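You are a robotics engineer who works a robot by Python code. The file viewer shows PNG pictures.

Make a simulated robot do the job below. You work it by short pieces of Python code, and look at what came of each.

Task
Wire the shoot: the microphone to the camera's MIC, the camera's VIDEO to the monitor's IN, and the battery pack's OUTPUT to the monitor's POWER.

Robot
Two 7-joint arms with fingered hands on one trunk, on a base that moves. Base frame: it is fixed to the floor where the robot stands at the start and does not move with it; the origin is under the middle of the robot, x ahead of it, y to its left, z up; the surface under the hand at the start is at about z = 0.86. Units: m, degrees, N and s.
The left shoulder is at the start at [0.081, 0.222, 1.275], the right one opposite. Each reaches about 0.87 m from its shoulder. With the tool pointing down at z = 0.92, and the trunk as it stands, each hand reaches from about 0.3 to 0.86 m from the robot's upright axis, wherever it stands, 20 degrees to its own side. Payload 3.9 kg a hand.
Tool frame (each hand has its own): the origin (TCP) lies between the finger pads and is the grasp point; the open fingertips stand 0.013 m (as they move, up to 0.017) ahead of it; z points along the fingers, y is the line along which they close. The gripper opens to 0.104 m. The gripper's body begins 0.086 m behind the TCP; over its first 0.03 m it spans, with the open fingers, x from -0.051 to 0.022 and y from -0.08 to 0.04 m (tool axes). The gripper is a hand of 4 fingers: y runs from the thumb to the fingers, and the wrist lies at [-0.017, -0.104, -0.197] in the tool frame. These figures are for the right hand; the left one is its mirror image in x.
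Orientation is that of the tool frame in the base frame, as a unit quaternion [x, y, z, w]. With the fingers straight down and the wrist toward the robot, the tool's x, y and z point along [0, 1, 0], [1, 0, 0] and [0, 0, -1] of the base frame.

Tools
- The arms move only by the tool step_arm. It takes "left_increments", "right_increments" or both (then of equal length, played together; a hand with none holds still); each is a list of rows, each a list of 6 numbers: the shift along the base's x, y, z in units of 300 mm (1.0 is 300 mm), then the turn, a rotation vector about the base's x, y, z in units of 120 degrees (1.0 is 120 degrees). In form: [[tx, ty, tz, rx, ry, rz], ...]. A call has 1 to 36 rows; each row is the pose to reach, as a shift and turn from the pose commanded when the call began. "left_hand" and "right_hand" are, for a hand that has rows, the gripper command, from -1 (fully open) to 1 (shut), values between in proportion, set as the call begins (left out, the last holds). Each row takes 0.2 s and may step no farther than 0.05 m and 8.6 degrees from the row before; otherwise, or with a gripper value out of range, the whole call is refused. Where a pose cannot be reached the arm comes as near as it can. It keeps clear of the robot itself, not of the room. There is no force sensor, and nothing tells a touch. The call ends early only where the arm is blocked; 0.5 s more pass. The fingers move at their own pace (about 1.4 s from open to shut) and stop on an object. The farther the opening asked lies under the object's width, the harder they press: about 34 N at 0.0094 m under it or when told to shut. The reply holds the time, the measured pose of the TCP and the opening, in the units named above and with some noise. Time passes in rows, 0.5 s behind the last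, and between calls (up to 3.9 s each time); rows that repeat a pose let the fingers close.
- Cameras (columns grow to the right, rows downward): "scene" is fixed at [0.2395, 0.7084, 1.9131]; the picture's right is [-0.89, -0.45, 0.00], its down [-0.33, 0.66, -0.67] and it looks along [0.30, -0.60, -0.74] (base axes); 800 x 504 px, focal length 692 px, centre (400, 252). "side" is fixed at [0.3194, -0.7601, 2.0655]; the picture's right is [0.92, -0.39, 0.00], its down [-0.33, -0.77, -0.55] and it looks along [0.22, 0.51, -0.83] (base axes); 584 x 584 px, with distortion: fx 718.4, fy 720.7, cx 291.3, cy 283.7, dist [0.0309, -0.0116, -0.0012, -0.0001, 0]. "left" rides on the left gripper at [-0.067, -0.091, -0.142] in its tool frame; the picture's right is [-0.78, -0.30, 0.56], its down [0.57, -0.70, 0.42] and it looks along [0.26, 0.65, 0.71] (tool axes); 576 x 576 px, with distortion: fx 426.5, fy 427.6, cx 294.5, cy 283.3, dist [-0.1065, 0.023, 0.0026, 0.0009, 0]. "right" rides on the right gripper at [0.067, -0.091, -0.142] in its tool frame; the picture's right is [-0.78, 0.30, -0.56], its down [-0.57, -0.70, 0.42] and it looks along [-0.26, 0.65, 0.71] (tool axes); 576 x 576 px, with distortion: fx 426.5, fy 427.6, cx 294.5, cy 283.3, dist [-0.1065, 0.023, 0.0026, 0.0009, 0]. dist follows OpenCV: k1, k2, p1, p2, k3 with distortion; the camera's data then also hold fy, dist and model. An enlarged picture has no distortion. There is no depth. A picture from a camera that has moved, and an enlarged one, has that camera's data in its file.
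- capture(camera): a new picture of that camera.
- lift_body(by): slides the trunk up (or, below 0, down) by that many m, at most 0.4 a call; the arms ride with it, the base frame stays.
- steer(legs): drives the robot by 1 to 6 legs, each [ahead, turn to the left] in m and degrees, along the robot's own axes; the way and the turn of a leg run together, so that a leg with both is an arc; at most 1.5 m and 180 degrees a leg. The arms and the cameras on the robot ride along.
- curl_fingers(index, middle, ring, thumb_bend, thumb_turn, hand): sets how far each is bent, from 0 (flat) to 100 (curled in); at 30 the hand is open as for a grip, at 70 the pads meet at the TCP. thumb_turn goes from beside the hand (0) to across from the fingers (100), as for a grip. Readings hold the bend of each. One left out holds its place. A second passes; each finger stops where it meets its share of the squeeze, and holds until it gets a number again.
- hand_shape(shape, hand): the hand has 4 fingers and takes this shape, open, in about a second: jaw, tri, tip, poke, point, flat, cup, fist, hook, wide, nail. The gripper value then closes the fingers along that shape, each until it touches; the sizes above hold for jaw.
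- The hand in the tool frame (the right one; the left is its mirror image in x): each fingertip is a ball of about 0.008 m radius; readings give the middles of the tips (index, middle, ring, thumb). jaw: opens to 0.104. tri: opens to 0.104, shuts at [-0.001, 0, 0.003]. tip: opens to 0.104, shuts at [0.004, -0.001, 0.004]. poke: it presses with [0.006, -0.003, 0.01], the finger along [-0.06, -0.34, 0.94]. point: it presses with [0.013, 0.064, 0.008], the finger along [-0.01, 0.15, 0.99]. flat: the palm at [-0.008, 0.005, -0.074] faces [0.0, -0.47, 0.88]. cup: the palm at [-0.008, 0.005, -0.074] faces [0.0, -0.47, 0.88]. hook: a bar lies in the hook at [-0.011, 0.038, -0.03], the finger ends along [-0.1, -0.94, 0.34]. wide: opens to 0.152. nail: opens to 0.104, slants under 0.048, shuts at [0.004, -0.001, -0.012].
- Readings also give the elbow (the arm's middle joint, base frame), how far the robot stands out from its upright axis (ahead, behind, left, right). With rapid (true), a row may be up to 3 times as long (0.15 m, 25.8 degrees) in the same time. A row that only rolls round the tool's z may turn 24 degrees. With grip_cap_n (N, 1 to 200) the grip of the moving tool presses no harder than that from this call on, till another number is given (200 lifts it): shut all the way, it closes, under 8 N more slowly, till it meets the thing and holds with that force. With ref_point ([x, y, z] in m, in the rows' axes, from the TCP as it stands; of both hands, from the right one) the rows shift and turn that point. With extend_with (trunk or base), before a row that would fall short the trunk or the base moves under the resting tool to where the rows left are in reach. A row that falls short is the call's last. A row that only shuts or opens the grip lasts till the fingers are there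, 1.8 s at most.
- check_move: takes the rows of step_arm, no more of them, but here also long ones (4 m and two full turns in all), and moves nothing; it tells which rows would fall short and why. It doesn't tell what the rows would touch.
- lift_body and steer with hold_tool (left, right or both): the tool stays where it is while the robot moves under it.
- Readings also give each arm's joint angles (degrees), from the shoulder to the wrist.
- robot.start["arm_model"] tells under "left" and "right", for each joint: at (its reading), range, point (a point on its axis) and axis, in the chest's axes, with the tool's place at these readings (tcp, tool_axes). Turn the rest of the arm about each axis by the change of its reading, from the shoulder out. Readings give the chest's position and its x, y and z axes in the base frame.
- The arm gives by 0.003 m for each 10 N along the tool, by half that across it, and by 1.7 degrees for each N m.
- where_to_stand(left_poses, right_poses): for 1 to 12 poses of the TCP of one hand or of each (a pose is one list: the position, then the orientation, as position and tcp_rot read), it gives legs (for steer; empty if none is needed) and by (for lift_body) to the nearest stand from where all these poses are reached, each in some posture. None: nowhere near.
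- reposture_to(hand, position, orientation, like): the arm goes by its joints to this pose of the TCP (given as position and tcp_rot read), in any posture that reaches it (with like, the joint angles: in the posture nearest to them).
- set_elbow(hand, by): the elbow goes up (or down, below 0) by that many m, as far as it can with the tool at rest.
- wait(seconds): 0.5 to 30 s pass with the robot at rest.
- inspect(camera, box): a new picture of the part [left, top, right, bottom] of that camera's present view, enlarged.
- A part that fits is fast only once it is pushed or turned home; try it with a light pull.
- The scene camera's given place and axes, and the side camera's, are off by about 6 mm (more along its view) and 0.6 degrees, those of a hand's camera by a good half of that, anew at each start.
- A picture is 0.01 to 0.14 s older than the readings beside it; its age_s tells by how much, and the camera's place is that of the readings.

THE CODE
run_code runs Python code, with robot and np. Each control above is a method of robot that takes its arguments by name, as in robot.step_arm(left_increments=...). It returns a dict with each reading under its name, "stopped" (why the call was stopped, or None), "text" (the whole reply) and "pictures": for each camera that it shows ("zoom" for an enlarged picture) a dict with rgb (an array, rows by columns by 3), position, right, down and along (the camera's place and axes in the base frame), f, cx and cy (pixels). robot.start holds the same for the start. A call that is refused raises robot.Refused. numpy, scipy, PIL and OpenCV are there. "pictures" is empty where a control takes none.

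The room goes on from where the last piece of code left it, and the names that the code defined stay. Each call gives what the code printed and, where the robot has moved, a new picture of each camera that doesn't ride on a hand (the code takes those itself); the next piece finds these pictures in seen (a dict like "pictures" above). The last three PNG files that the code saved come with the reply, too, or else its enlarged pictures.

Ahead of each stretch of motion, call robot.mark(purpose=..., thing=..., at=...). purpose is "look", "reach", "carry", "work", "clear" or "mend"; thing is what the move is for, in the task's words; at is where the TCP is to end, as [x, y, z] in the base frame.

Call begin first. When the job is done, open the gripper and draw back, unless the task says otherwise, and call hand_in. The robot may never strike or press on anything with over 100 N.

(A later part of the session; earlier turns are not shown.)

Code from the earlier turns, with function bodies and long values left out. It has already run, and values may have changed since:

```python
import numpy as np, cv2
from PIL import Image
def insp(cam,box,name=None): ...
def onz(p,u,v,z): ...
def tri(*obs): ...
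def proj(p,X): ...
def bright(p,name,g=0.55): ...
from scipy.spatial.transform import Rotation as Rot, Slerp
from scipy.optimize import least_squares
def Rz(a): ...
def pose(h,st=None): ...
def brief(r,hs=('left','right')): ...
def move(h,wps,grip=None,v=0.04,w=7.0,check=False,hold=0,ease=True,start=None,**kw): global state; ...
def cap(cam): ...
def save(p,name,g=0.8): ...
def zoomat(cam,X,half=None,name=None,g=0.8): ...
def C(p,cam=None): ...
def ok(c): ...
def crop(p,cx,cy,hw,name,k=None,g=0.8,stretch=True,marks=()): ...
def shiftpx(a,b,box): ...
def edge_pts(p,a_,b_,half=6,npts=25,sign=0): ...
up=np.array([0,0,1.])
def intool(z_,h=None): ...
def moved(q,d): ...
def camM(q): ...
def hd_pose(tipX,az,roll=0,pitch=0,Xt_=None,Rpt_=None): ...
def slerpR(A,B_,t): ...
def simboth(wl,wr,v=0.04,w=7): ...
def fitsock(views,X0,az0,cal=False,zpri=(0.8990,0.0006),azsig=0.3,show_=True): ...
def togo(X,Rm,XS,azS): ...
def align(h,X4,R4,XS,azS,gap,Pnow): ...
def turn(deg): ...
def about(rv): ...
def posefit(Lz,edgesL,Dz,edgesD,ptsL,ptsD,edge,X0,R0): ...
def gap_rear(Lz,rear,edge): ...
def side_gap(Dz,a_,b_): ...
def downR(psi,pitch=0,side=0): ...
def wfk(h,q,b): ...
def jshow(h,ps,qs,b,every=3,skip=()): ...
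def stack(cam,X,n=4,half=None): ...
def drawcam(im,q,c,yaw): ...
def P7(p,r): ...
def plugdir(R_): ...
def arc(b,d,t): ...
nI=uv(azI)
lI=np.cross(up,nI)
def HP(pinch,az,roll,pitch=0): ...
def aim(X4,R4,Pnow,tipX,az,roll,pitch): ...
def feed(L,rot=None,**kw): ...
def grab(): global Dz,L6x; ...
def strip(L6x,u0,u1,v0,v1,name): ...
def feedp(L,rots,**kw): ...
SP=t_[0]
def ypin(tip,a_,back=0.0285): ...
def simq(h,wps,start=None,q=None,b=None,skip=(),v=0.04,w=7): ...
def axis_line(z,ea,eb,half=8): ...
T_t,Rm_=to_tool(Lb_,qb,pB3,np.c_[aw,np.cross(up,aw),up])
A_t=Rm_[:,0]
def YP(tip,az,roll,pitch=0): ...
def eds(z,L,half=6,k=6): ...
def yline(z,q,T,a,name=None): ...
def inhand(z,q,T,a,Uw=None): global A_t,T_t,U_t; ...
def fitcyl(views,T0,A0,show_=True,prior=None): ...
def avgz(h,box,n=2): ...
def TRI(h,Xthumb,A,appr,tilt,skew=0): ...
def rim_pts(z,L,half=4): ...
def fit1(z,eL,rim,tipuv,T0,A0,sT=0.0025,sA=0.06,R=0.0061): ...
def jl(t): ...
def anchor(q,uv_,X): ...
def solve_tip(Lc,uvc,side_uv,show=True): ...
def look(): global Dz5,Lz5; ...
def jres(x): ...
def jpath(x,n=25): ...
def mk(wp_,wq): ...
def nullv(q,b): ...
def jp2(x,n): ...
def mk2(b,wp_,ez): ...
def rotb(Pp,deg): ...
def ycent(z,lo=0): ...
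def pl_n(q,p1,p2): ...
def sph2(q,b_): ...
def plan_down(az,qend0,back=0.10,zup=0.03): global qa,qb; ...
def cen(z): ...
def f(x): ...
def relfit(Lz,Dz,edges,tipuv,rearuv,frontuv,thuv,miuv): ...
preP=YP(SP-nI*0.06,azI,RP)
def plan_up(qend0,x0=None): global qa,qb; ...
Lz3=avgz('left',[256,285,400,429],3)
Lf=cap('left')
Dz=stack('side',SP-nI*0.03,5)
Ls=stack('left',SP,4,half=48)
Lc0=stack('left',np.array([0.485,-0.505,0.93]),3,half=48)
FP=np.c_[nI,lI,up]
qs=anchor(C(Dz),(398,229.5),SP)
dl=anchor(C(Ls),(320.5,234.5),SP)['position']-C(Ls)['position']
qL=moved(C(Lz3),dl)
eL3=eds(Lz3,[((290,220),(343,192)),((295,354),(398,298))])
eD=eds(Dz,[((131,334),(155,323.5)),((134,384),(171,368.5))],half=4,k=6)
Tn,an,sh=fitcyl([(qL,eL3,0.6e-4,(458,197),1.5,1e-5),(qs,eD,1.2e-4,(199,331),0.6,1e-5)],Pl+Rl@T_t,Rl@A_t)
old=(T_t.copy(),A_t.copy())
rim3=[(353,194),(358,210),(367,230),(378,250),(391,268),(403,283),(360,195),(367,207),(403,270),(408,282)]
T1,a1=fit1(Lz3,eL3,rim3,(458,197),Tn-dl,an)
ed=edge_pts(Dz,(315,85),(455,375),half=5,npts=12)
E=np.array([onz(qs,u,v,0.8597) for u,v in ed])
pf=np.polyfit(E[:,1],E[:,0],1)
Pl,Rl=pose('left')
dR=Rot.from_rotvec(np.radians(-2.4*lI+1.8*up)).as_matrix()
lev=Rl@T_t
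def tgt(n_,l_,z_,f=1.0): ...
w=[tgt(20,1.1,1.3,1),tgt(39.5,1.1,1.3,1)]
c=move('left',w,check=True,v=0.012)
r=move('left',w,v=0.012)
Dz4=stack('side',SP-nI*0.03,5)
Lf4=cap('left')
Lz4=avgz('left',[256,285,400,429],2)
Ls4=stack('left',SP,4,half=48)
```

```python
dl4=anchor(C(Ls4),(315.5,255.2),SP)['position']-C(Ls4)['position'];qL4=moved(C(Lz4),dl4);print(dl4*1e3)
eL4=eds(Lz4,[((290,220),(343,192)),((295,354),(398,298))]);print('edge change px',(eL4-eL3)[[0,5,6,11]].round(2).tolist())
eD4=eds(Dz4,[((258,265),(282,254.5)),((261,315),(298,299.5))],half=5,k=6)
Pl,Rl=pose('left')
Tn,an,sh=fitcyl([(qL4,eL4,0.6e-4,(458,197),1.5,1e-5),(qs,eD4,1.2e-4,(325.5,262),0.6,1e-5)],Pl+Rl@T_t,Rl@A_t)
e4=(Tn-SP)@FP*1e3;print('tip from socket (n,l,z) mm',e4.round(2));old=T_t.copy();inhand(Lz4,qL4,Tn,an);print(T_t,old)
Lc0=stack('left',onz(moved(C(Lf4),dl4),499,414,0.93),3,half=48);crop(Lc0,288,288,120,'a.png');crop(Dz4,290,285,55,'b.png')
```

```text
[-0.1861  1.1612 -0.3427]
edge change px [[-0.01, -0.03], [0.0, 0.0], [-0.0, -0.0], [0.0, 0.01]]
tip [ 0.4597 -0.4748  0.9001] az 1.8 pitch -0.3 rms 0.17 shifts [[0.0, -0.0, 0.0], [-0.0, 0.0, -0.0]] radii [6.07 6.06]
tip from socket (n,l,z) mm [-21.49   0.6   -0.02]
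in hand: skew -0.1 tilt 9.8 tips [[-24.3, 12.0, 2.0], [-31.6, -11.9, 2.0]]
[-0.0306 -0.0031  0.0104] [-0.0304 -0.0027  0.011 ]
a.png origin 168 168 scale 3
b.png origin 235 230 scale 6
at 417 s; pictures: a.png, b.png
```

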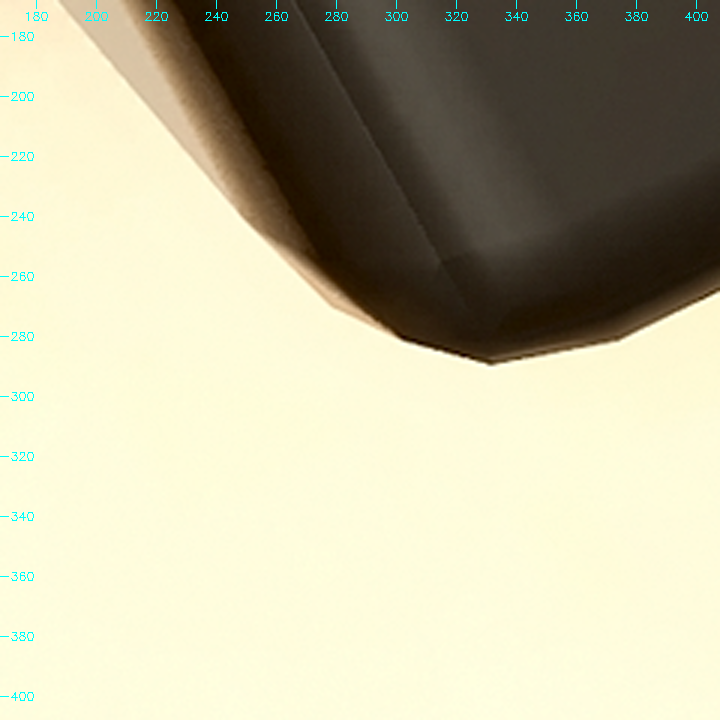

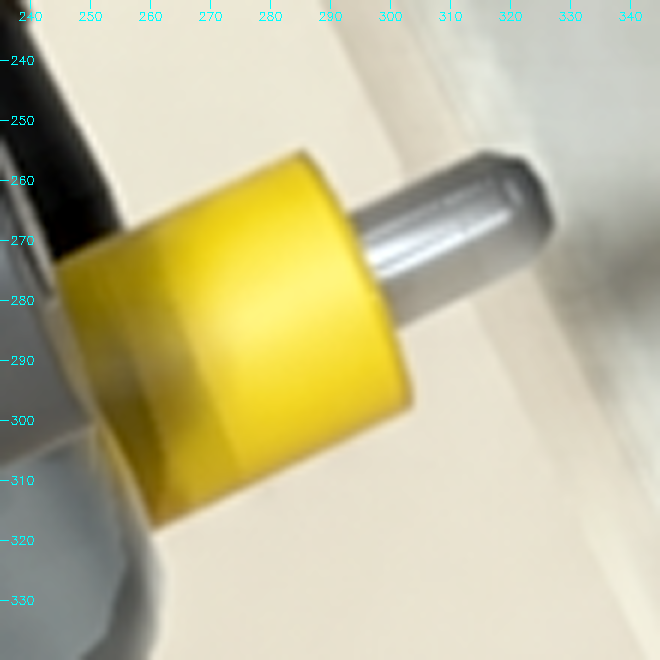

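```python
Xc=onz(moved(C(Lc0),dl4),331.5,289,0.929);print(Xc)
robot.mark(purpose='work',thing='yellow power plug into the monitor POWER',at=[float(x) for x in pose('left')[0]+nI*0.031])
r=feed([[5,-0.3,0.1],[12,-0.6,0.2],[17.5,-0.6,0.2],[20,-0.6,0.2]])
Dz5=stack('side',SP-nI*0.03,5);Lc1=stack('left',Xc,3,half=48);Ls5=stack('left',SP,3,half=48)
crop(Dz5,375,238,50,'a.png',g=0.9,marks=[(398,229.5)]);crop(Lc1,300,280,120,'b.png');bright(Ls5,'c.png',0.7)
```

```text
[ 0.4856 -0.5144  0.929 ]
t 418.0 stopped None base [0.0649, 0.0239, -57.2] chest z 1.3403
  left [0.4477, -0.4702, 0.9031] [-0.049, 0.917, -0.386, 0.083] open 0.0034 q [49.5, 28.0, -55.7, 66.6, -132.4, 74.5, 19.4] elbow [0.4798, -0.0841, 1.1909]
  tips [-0.0069, 0.0089, 0.0043] [0.0002, -0.015, 0.003]
a.png origin 325 188 scale 7
b.png origin 180 160 scale 3
at 418 s; pictures: scene, side, a.png, b.png, c.png
```

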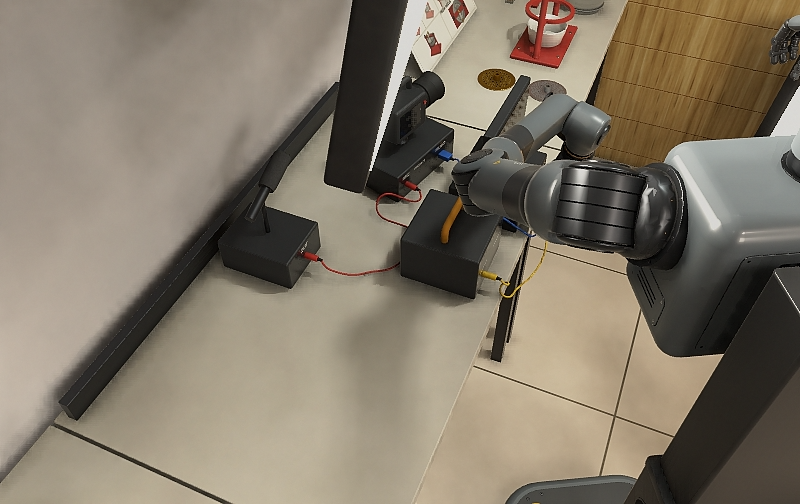

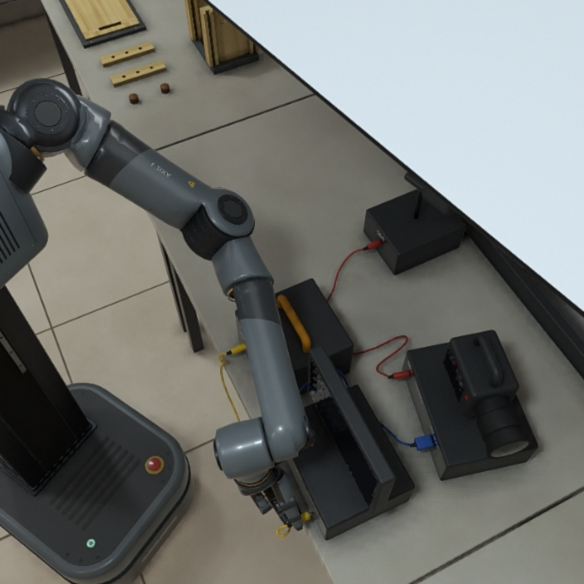

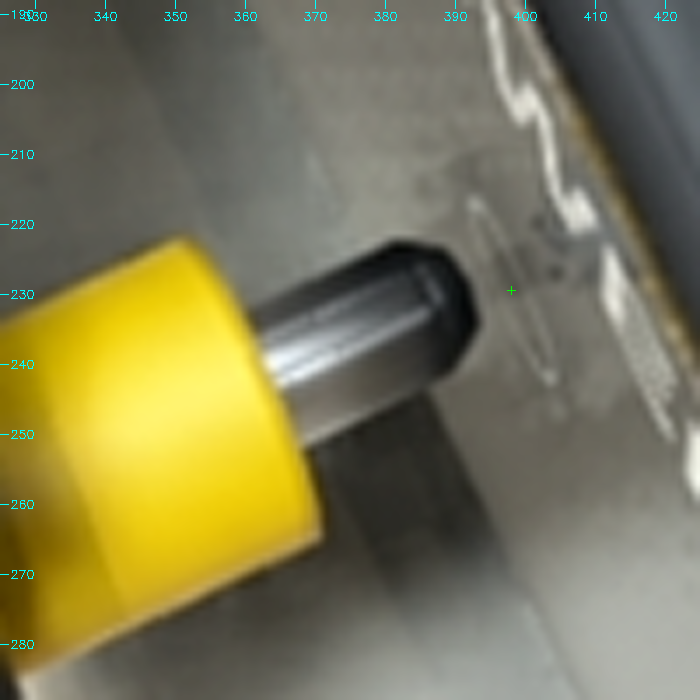

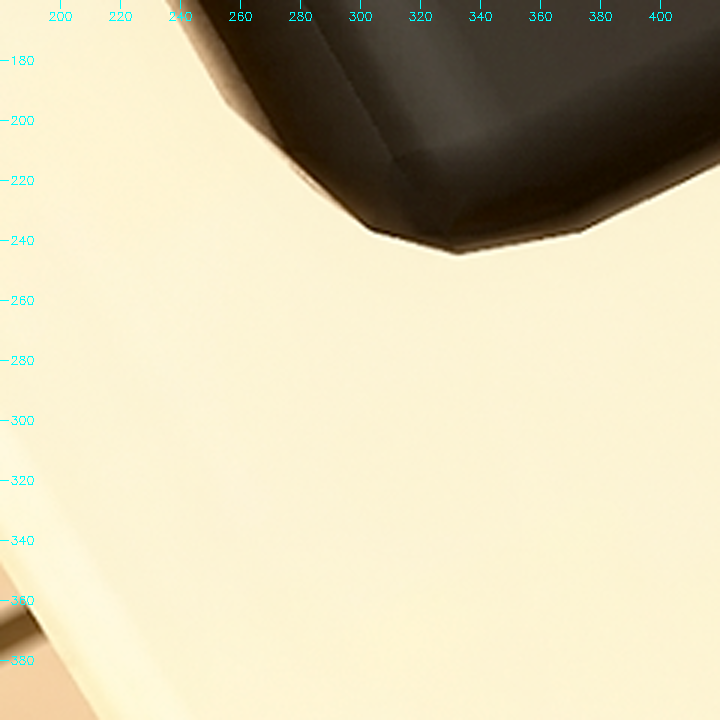

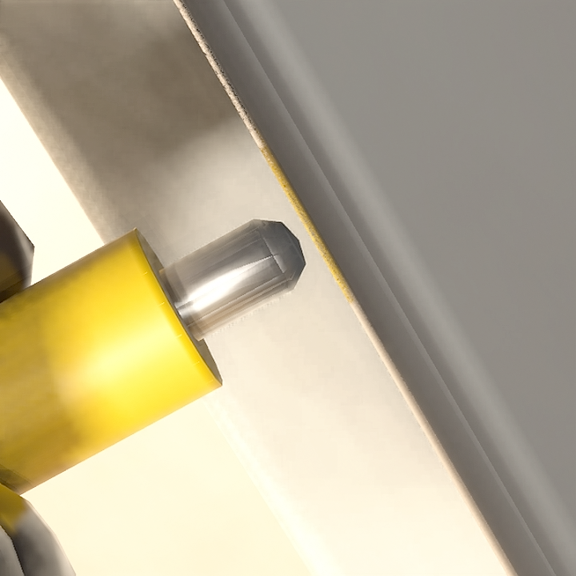

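```python
def solve_tip(Lc,uvc,side_uv):
    qc=C(Lc);qt=intool(Lc);M=camM(qc)@camM(qt).T
    def f(x):
        Xv=onz(moved(C(Lc0),dl4),331.5,289,0.929+x[3]);dRr=Rot.from_rotvec(x[4:7]).as_matrix()
        Tw=SP+FP@x[:3];q2=dict(qc);q2['position']=Tw+dRr@M@(qt['position']-T_t)
        for k in('right','down','along'): q2[k]=dRr@qc[k]
        return np.r_[(proj(q2,Xv)-uvc)/1.5,(proj(qs,Tw)-side_uv)/0.5,x[3]/0.002,x[4:7]/np.radians(0.15)]
    s=least_squares(f,np.r_[-0.004,np.zeros(6)],x_scale=1e-3,jac='3-point');cov=np.linalg.inv(s.jac.T@s.jac)
    print('tip (n,l,z)',np.round(s.x[:3]*1e3,2),'sd',np.round(np.sqrt(np.diag(cov))[:3]*1e3,2),'rest',np.round(s.x[3:]*1e3,2),'res',np.round(s.fun,1));return s.x[:3]*1e3
e5=solve_tip(Lc1,(332.5,244.3),(391.7,228.7))
print('side px per mm n,l,z',[np.round(proj(qs,SP+FP[:,i]*1e-3)-proj(qs,SP),2) for i in range(3)])
```

```text
tip (n,l,z) [-1.54  0.76  0.66] sd [0.13 0.1  0.19] rest [-0.02 -0.   -0.01 -0.01] res [-0.  0. -0.  0. -0. -0. -0. -0.]
side px per mm n,l,z [array([ 3.32, -1.6 ]), array([-1.64, -3.38]), array([ 0.1 , -1.06])]
at 418 s; pictures: none, as the robot has not moved
```

```python
r=feed([[0.7,-0.9,-0.5],[2,-0.9,-0.5],[4,-1.0,-0.5],[6.5,-1.2,-0.5]]);print(r['left_fingertips'])
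def look():
    global Dz5,Lz5
    Dz5=stack('side',SP-nI*0.03,5);Lz5=avgz('left',[256,285,400,429],2)
    crop(Dz5,375,238,50,'a.png',g=0.9,marks=[(398,229.5)]);crop(Dz5,330,240,150,'b.png');bright(Lz5,'c.png',0.7)
    print('monitor shift px',np.round(shiftpx(Dz,Dz5,(440,270,568,398))[0],2))
look()
```

```text
t 419.0 stopped None base [0.0649, 0.0239, -57.3] chest z 1.3402
  left [0.4516, -0.4715, 0.9032] [-0.049, 0.917, -0.387, 0.084] open 0.0034 q [49.6, 28.1, -55.6, 65.9, -132.1, 74.1, 18.7] elbow [0.4798, -0.0841, 1.1909]
  tips [-0.0069, 0.0089, 0.0043] [0.0002, -0.015, 0.003]
[[-0.0069, 0.0089, 0.0043], [0.0115, 0.0052, 0.0038], [0.0295, -0.0055, -0.0642], [0.0002, -0.015, 0.003]]
a.png origin 325 188 scale 7
b.png origin 180 90 scale 2
monitor shift px [-0.03  0.02]
at 419 s; pictures: scene, side, a.png, b.png, c.png
```

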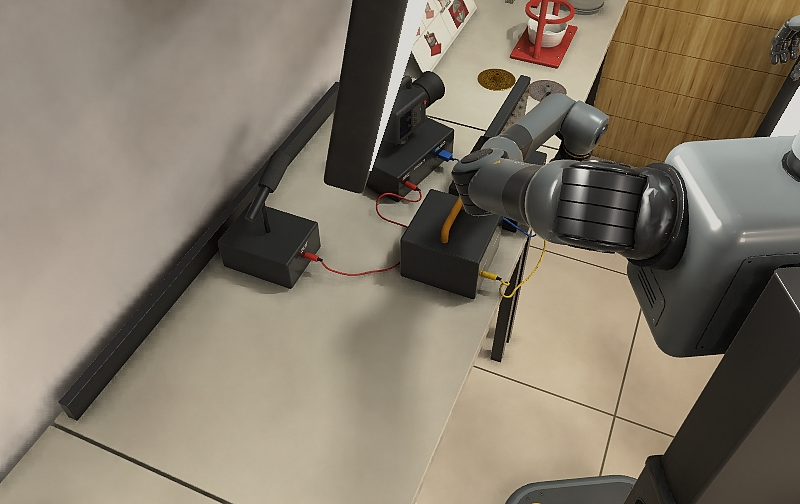

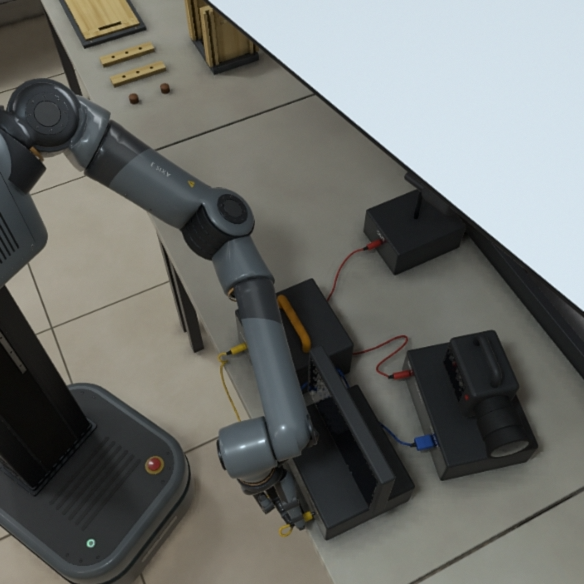

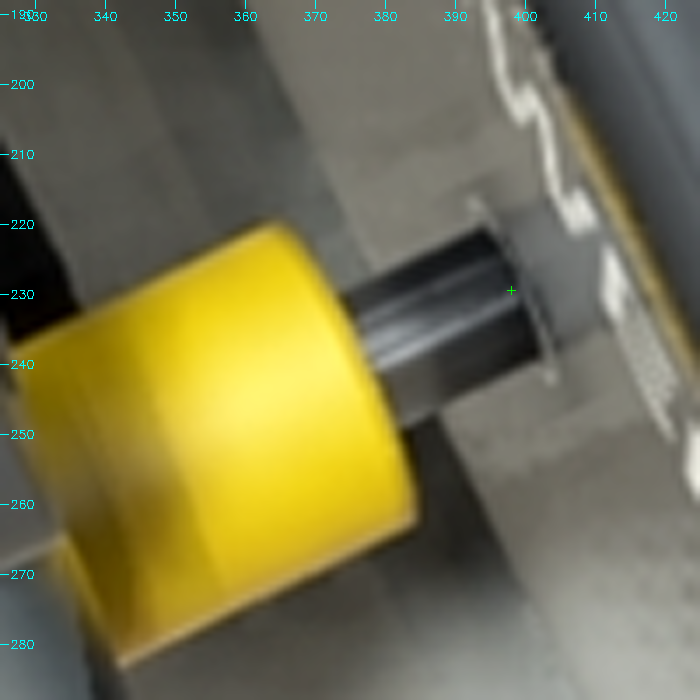

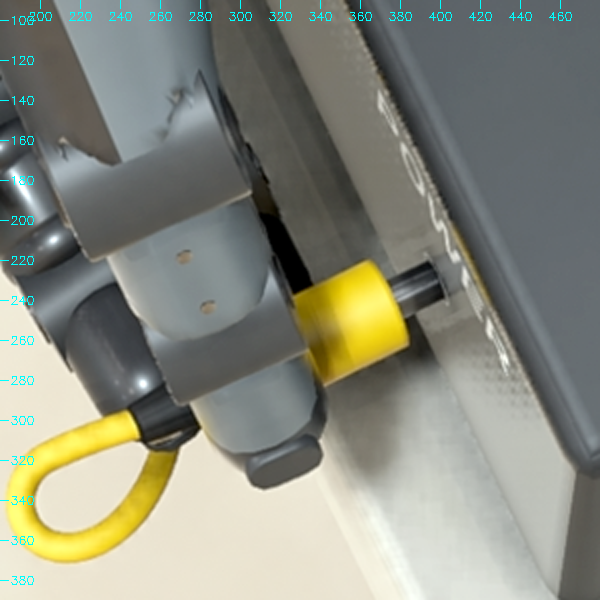

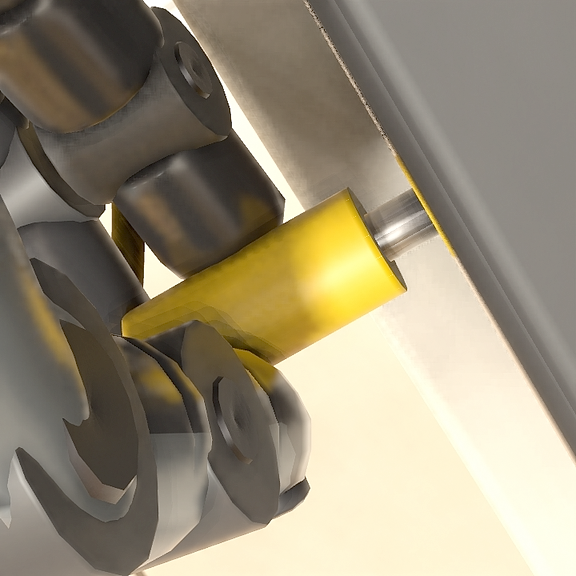

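```python
r=feed([[1.5,-0.1,0],[3,-0.2,0.2],[4.5,-0.2,1.0],[6,0.4,0.3],[7.5,-0.3,-0.8],[8.5,-0.6,0.1]],grip=1,grip_cap_n=16);print(r['left_fingertips'])
look()
```

```text
t 420.5 stopped None base [0.0649, 0.024, -57.3] chest z 1.3397
  left [0.4558, -0.4715, 0.9035] [-0.048, 0.917, -0.388, 0.081] open 0.0019 q [49.6, 28.5, -55.3, 65.3, -131.4, 73.6, 17.4] elbow [0.4843, -0.0815, 1.1894]
  tips [-0.0069, 0.0094, 0.0043] [0.0002, -0.0129, 0.0026]
[[-0.0069, 0.0094, 0.0043], [0.0115, 0.0052, 0.0038], [0.0295, -0.0055, -0.0642], [0.0002, -0.0129, 0.0026]]
a.png origin 325 188 scale 7
b.png origin 180 90 scale 2
monitor shift px [-0.16 -0.  ]
at 421 s; pictures: scene, side, a.png, b.png, c.png
```

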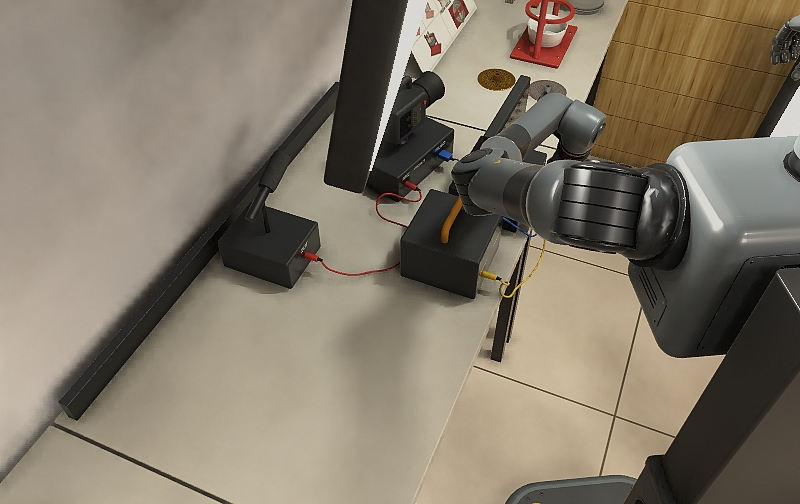

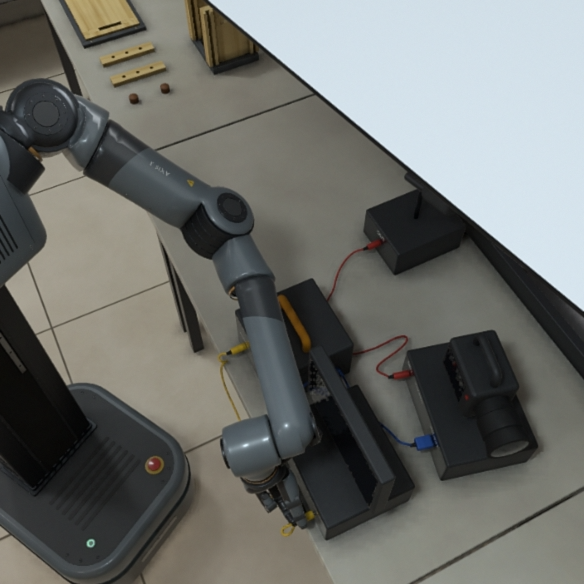

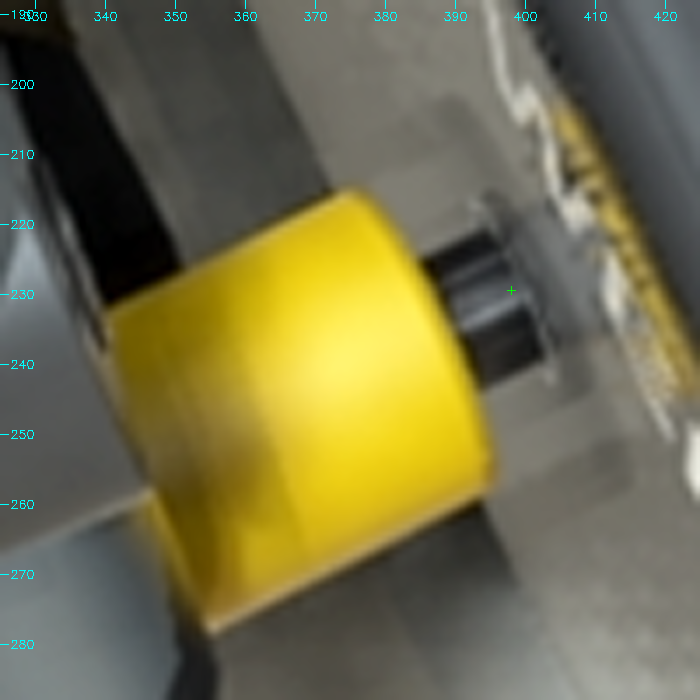

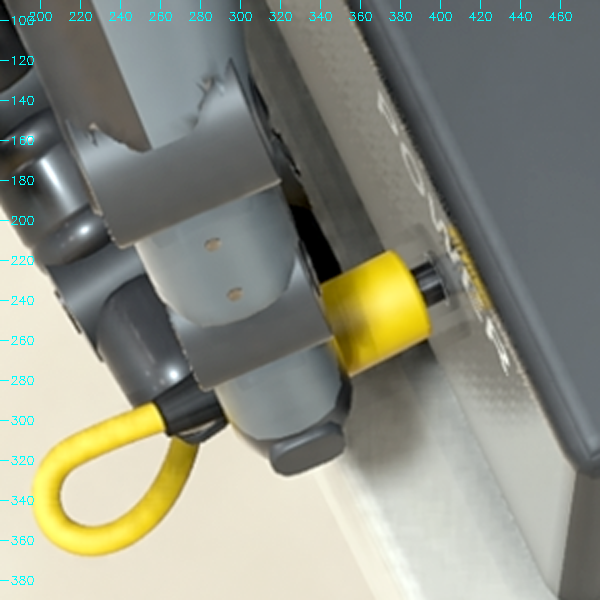

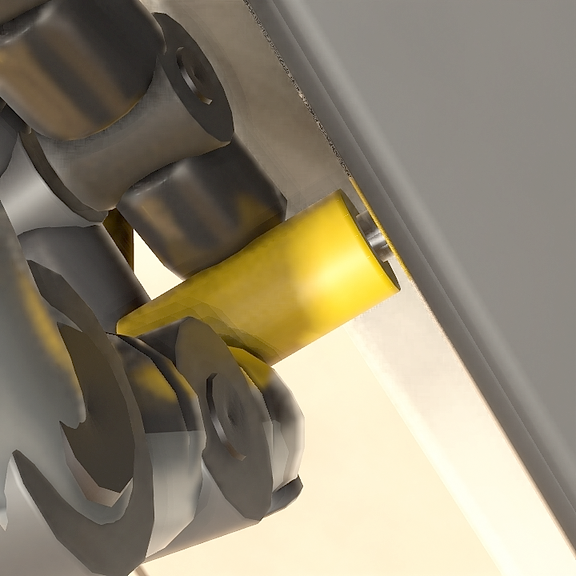

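```python
r=feed([[1,0,1.0],[2,0.8,0.4],[3,0.1,-1.0],[4,-0.7,-0.1],[5,0,0.2]],grip=1,grip_cap_n=20);print(r['left_fingertips'])
look()
```

```text
t 421.6 stopped None base [0.0649, 0.0239, -57.2] chest z 1.3397
  left [0.4603, -0.4697, 0.9026] [-0.047, 0.918, -0.386, 0.08] open 0.0 q [49.6, 28.7, -55.3, 64.9, -131.1, 73.5, 16.9] elbow [0.4887, -0.0818, 1.1921]
  tips [-0.0069, 0.0076, 0.0052] [0.0002, -0.0129, 0.0026]
[[-0.0069, 0.0076, 0.0052], [0.0118, 0.0057, 0.0048], [0.0295, -0.0055, -0.0642], [0.0002, -0.0129, 0.0026]]
a.png origin 325 188 scale 7
b.png origin 180 90 scale 2
monitor shift px [-0.02 -0.04]
at 422 s; pictures: scene, side, a.png, b.png, c.png
```

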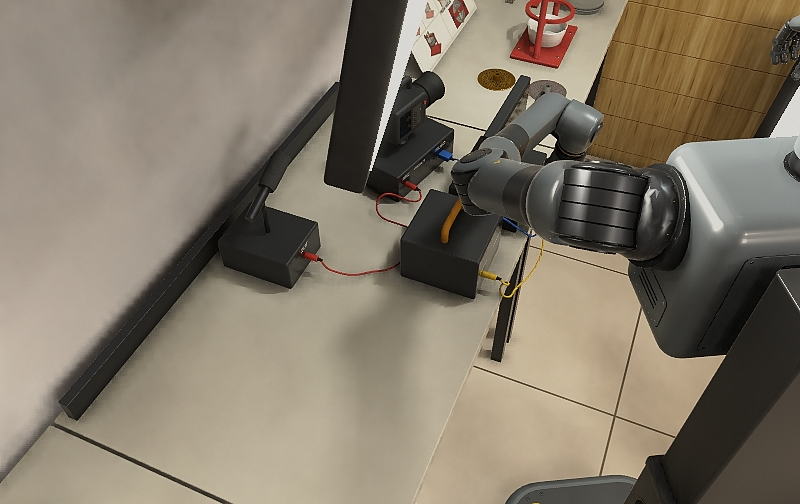

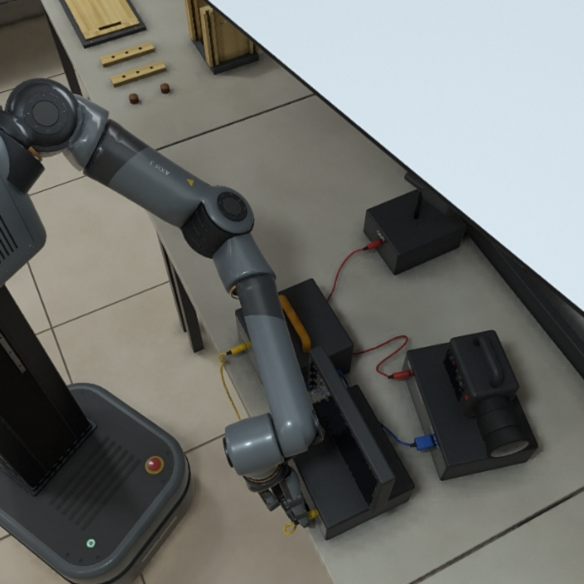

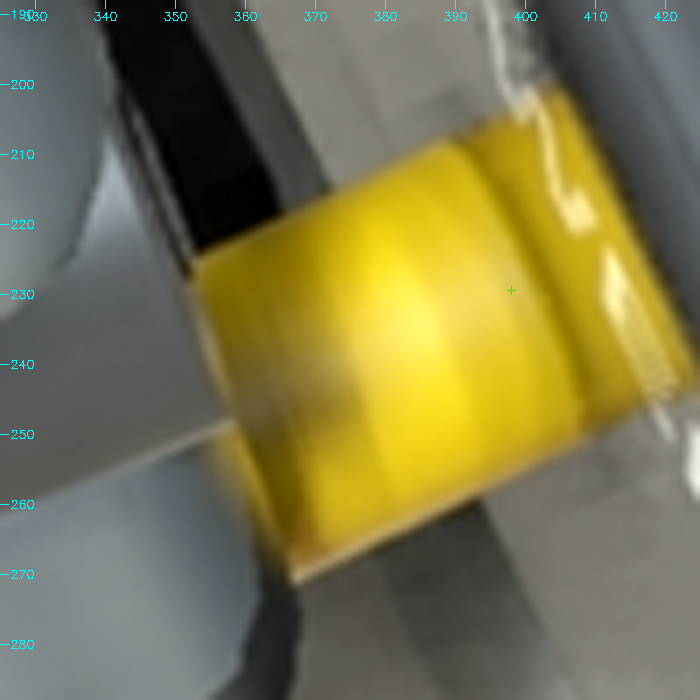

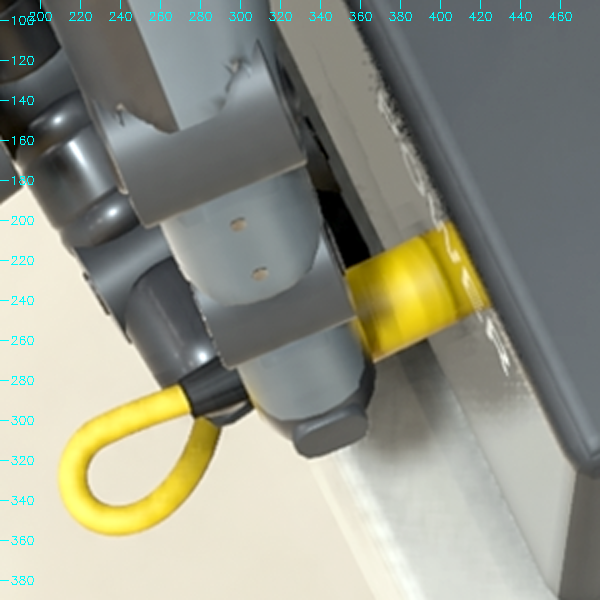

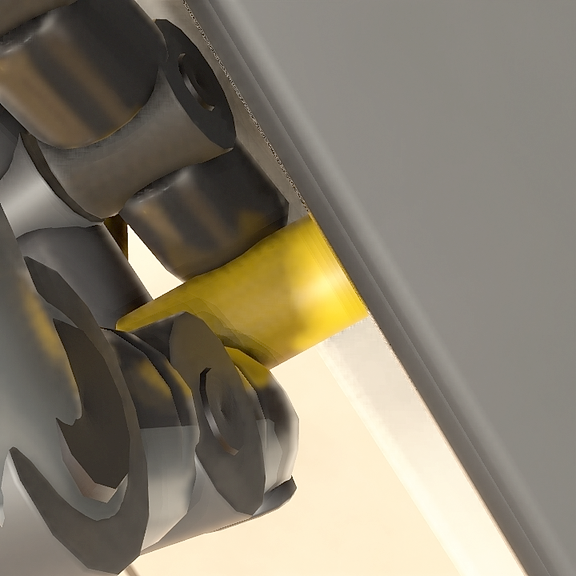

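```python
r=feed([[-4,0.4,0],[-7.5,0.8,0]],grip=1,grip_cap_n=12)
r=feed([[-2,0.1,0],[-4,0.2,0]],grip=1,grip_cap_n=6);print(r['left_fingertips'])
look();Lf=cap('left');save(Lf,'c.png',0.7)
```

```text
t 422.5 stopped None base [0.0649, 0.0239, -57.2] chest z 1.3396
  left [0.459, -0.4701, 0.9021] [-0.049, 0.917, -0.388, 0.084] open 0.0 q [49.6, 28.6, -55.5, 65.4, -131.6, 73.7, 17.8] elbow [0.4885, -0.0794, 1.1896]
  tips [-0.0069, 0.0076, 0.0052] [0.0002, -0.0129, 0.0026]
t 423.4 stopped None base [0.0649, 0.0239, -57.2] chest z 1.3405
  left [0.4593, -0.4697, 0.902] [-0.05, 0.917, -0.388, 0.085] open 0.0 q [49.7, 28.5, -55.6, 65.6, -131.8, 73.9, 18.3] elbow [0.4885, -0.0794, 1.1896]
  tips [-0.0069, 0.0076, 0.0052] [0.0004, -0.0147, 0.004]
[[-0.0069, 0.0076, 0.0052], [0.0118, 0.0057, 0.0048], [0.0295, -0.0055, -0.0642], [0.0004, -0.0147, 0.004]]
a.png origin 325 188 scale 7
b.png origin 180 90 scale 2
monitor shift px [ 0.03 -0.04]
at 423 s; pictures: scene, side, a.png, b.png, c.png
```

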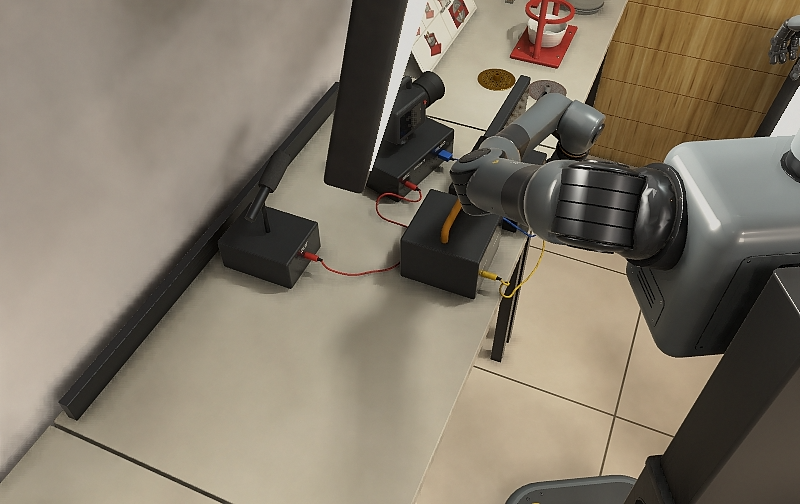

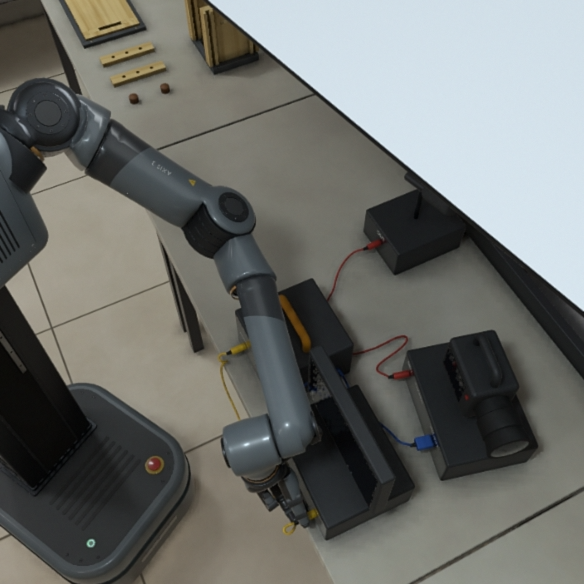

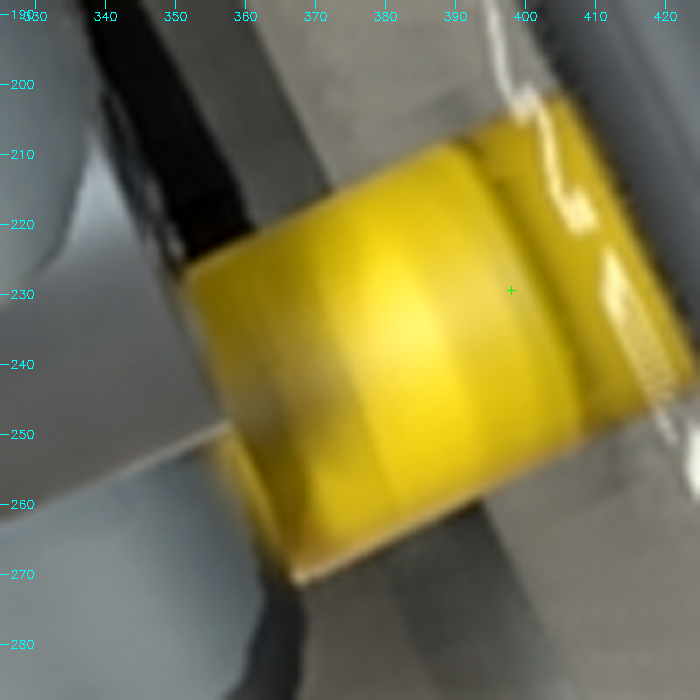

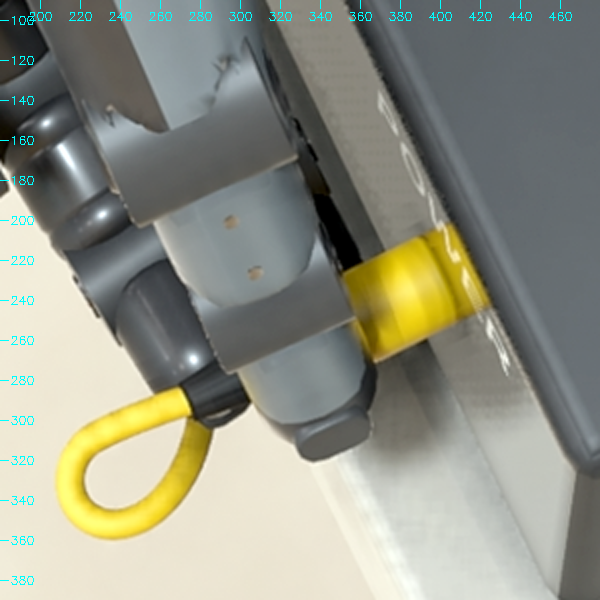

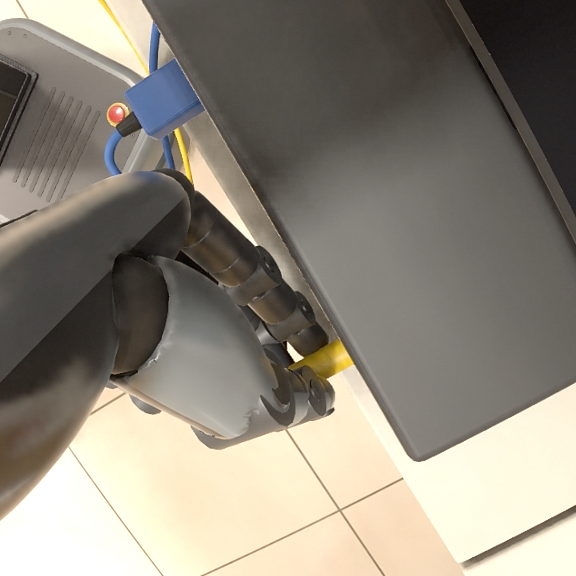

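```python
Pl,Rl=pose('left')
wr=[(Pl-Rl[:,2]*0.02-nI*0.003,Rl),(Pl-Rl[:,2]*0.035-nI*0.025+[0,0,0.02],Rl),(np.array([0.375,-0.43,0.985]),Rl),(np.array([0.30,-0.40,1.0]),Rl)]
simq('left',wr,v=0.03);c=move('left',wr,check=True,v=0.03);assert ok(c)
robot.mark(purpose='clear',thing='yellow power plug in the monitor POWER',at=[0.30,-0.40,1.0])
r=robot.step_arm(left_increments=[[0]*6],left_hand=0.4,grip_cap_n=10);state=r;brief(r,('left',));assert r['left_opening']>0.02
r=move('left',wr,v=0.03)
Dq=zoomat('side',[0.45,-0.32,0.87],130,name='a.png',g=0.7);Lf=cap('left');save(Lf,'b.png',0.7)
```

```text
9 rows; end [  51   27  -59   97 -134   95   45] elbow max z 1.20 margin 19 err 0.0000 [(0.01, 'idxpip', 'mon'), (0.013, 'idxpip', 'blue'), (0.032, 'hcam', 'scr'), (0.036, 'idxpip', 'table'), (0.107, 'knuck', 'bat')]
9 rows: every row is in reach
left fingertips at the last pose, as now bent (base frame): [[0.305, -0.398, 0.992], [0.288, -0.402, 0.992], [0.256, -0.364, 1.045], [0.299, -0.414, 1.009]]
t 424.7 stopped None base [0.0649, 0.0239, -57.3] chest z 1.3405
  left [0.4588, -0.4698, 0.9028] [-0.049, 0.917, -0.388, 0.084] open 0.0319 q [49.7, 28.6, -55.6, 65.7, -131.7, 73.9, 18.1] elbow [0.4885, -0.0794, 1.1896]
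t 427.2 stopped None base [0.0649, 0.0239, -57.2] chest z 1.3396
  left [0.2964, -0.4024, 1.0018] [-0.049, 0.917, -0.387, 0.085] open 0.032 q [51.1, 27.6, -58.2, 98.3, -133.3, 95.6, 44.9] elbow [0.4831, -0.0904, 1.1933]
at 427 s; pictures: scene, side, a.png, b.png
```

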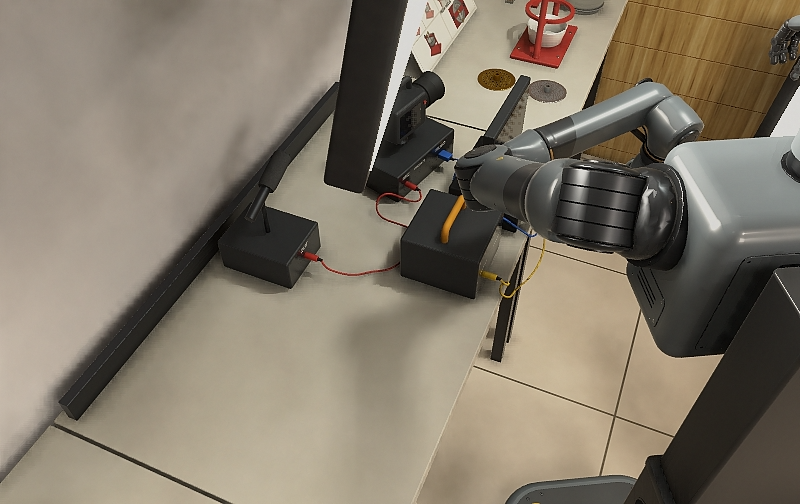

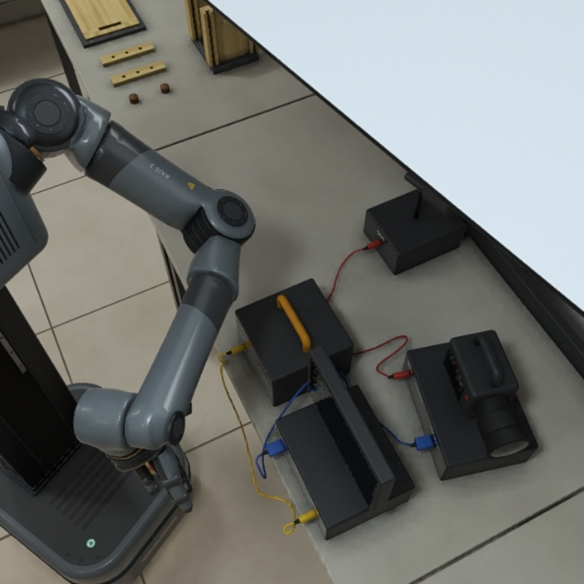

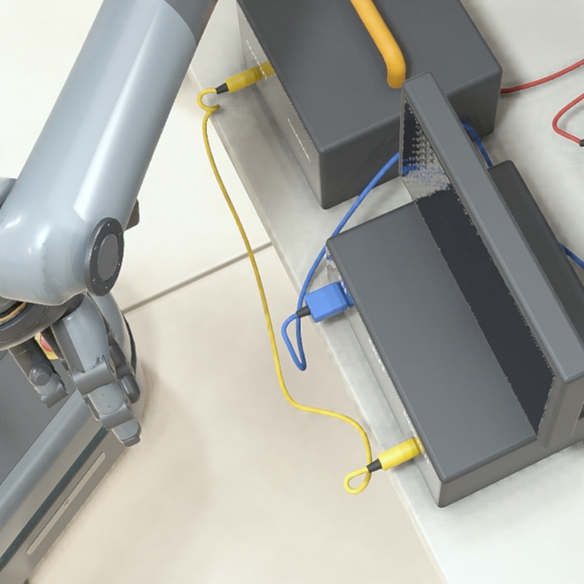

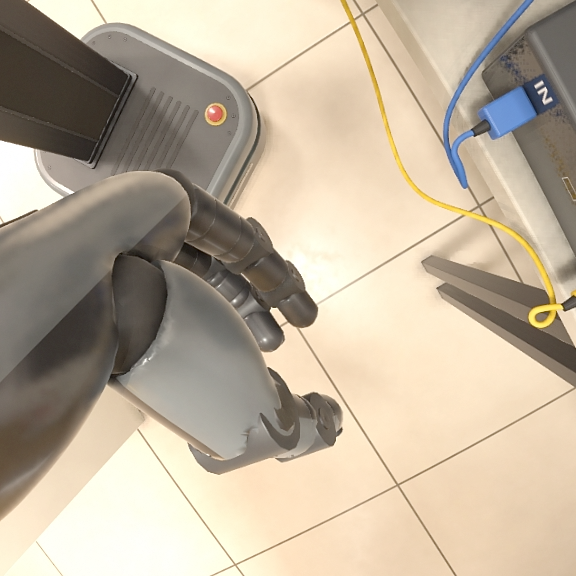

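```python
def tile(cam,pts,hw,name):
    ims=[]
    for u,v in pts:
        H=504 if cam=='scene' else 584;W=800 if cam=='scene' else 584;hh=hw*H/W
        box=[int(u-hw),int(round(v-hh)),int(u+hw),int(round(v+hh))];im=np.mean([insp(cam,box)['rgb'].astype(float) for _ in range(3)],0);h,w=im.shape[:2];c=im[h//2-130:h//2+130,w//2-130:w//2+130]
        ims.append(cv2.resize((255*(c/255)**0.6).astype(np.uint8),None,fx=1.6,fy=1.6,interpolation=cv2.INTER_CUBIC))
    Image.fromarray(np.hstack(ims)).save(name)
tile('side',[(378,243),(406,374),(430,441)],48,'a.png');tile('side',[(280,447),(241,347),(311,515)],48,'b.png');tile('scene',[(307,254),(407,183),(441,153)],66,'c.png')
```

```text
at 427 s; pictures: a.png, b.png, c.png
```

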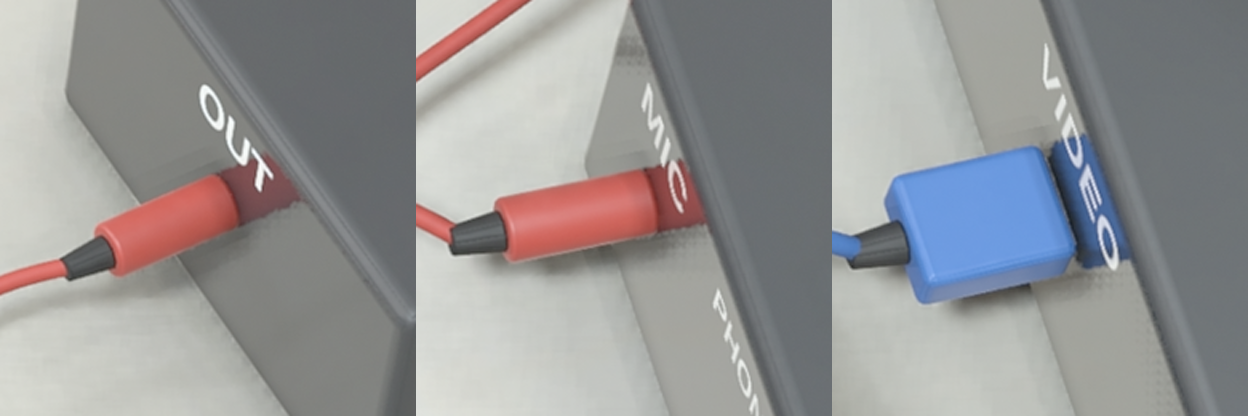

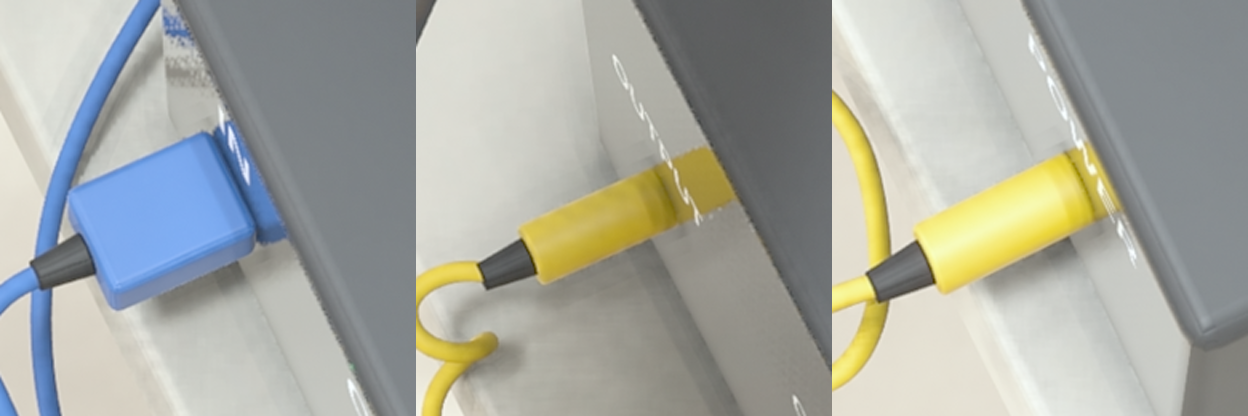

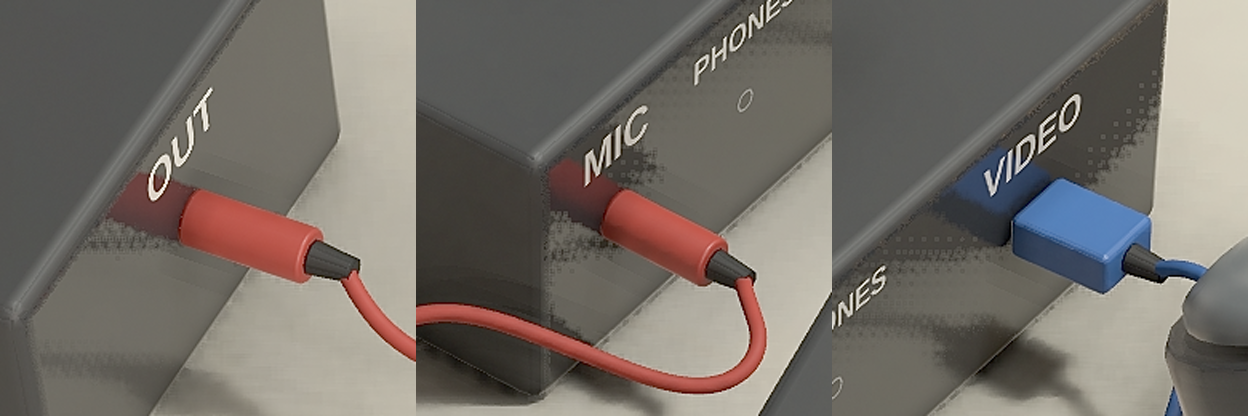

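```python
def big(cam,u,v,hw,n=6):
    H=504 if cam=='scene' else 584;W=800 if cam=='scene' else 584;hh=hw*H/W
    box=[int(u-hw),int(round(v-hh)),int(u+hw),int(round(v+hh))];zs=[insp(cam,box) for _ in range(n)];z=dict(zs[0]);z['cam']=cam;z['rgb']=np.mean([a['rgb'].astype(float) for a in zs],0).round().astype(np.uint8);return z
Zv=big('side',430,441,48);Zi=big('side',280,447,48);Zs=big('scene',441,153,66)
crop(Zv,285,292,70,'a.png',g=0.6);crop(Zi,275,295,70,'b.png',g=0.6);crop(Zs,412,258,60,'c.png',g=0.6)
```

```text
a.png origin 215 222 scale 5
b.png origin 205 225 scale 5
c.png origin 352 198 scale 6
at 427 s; pictures: a.png, b.png, c.png
```

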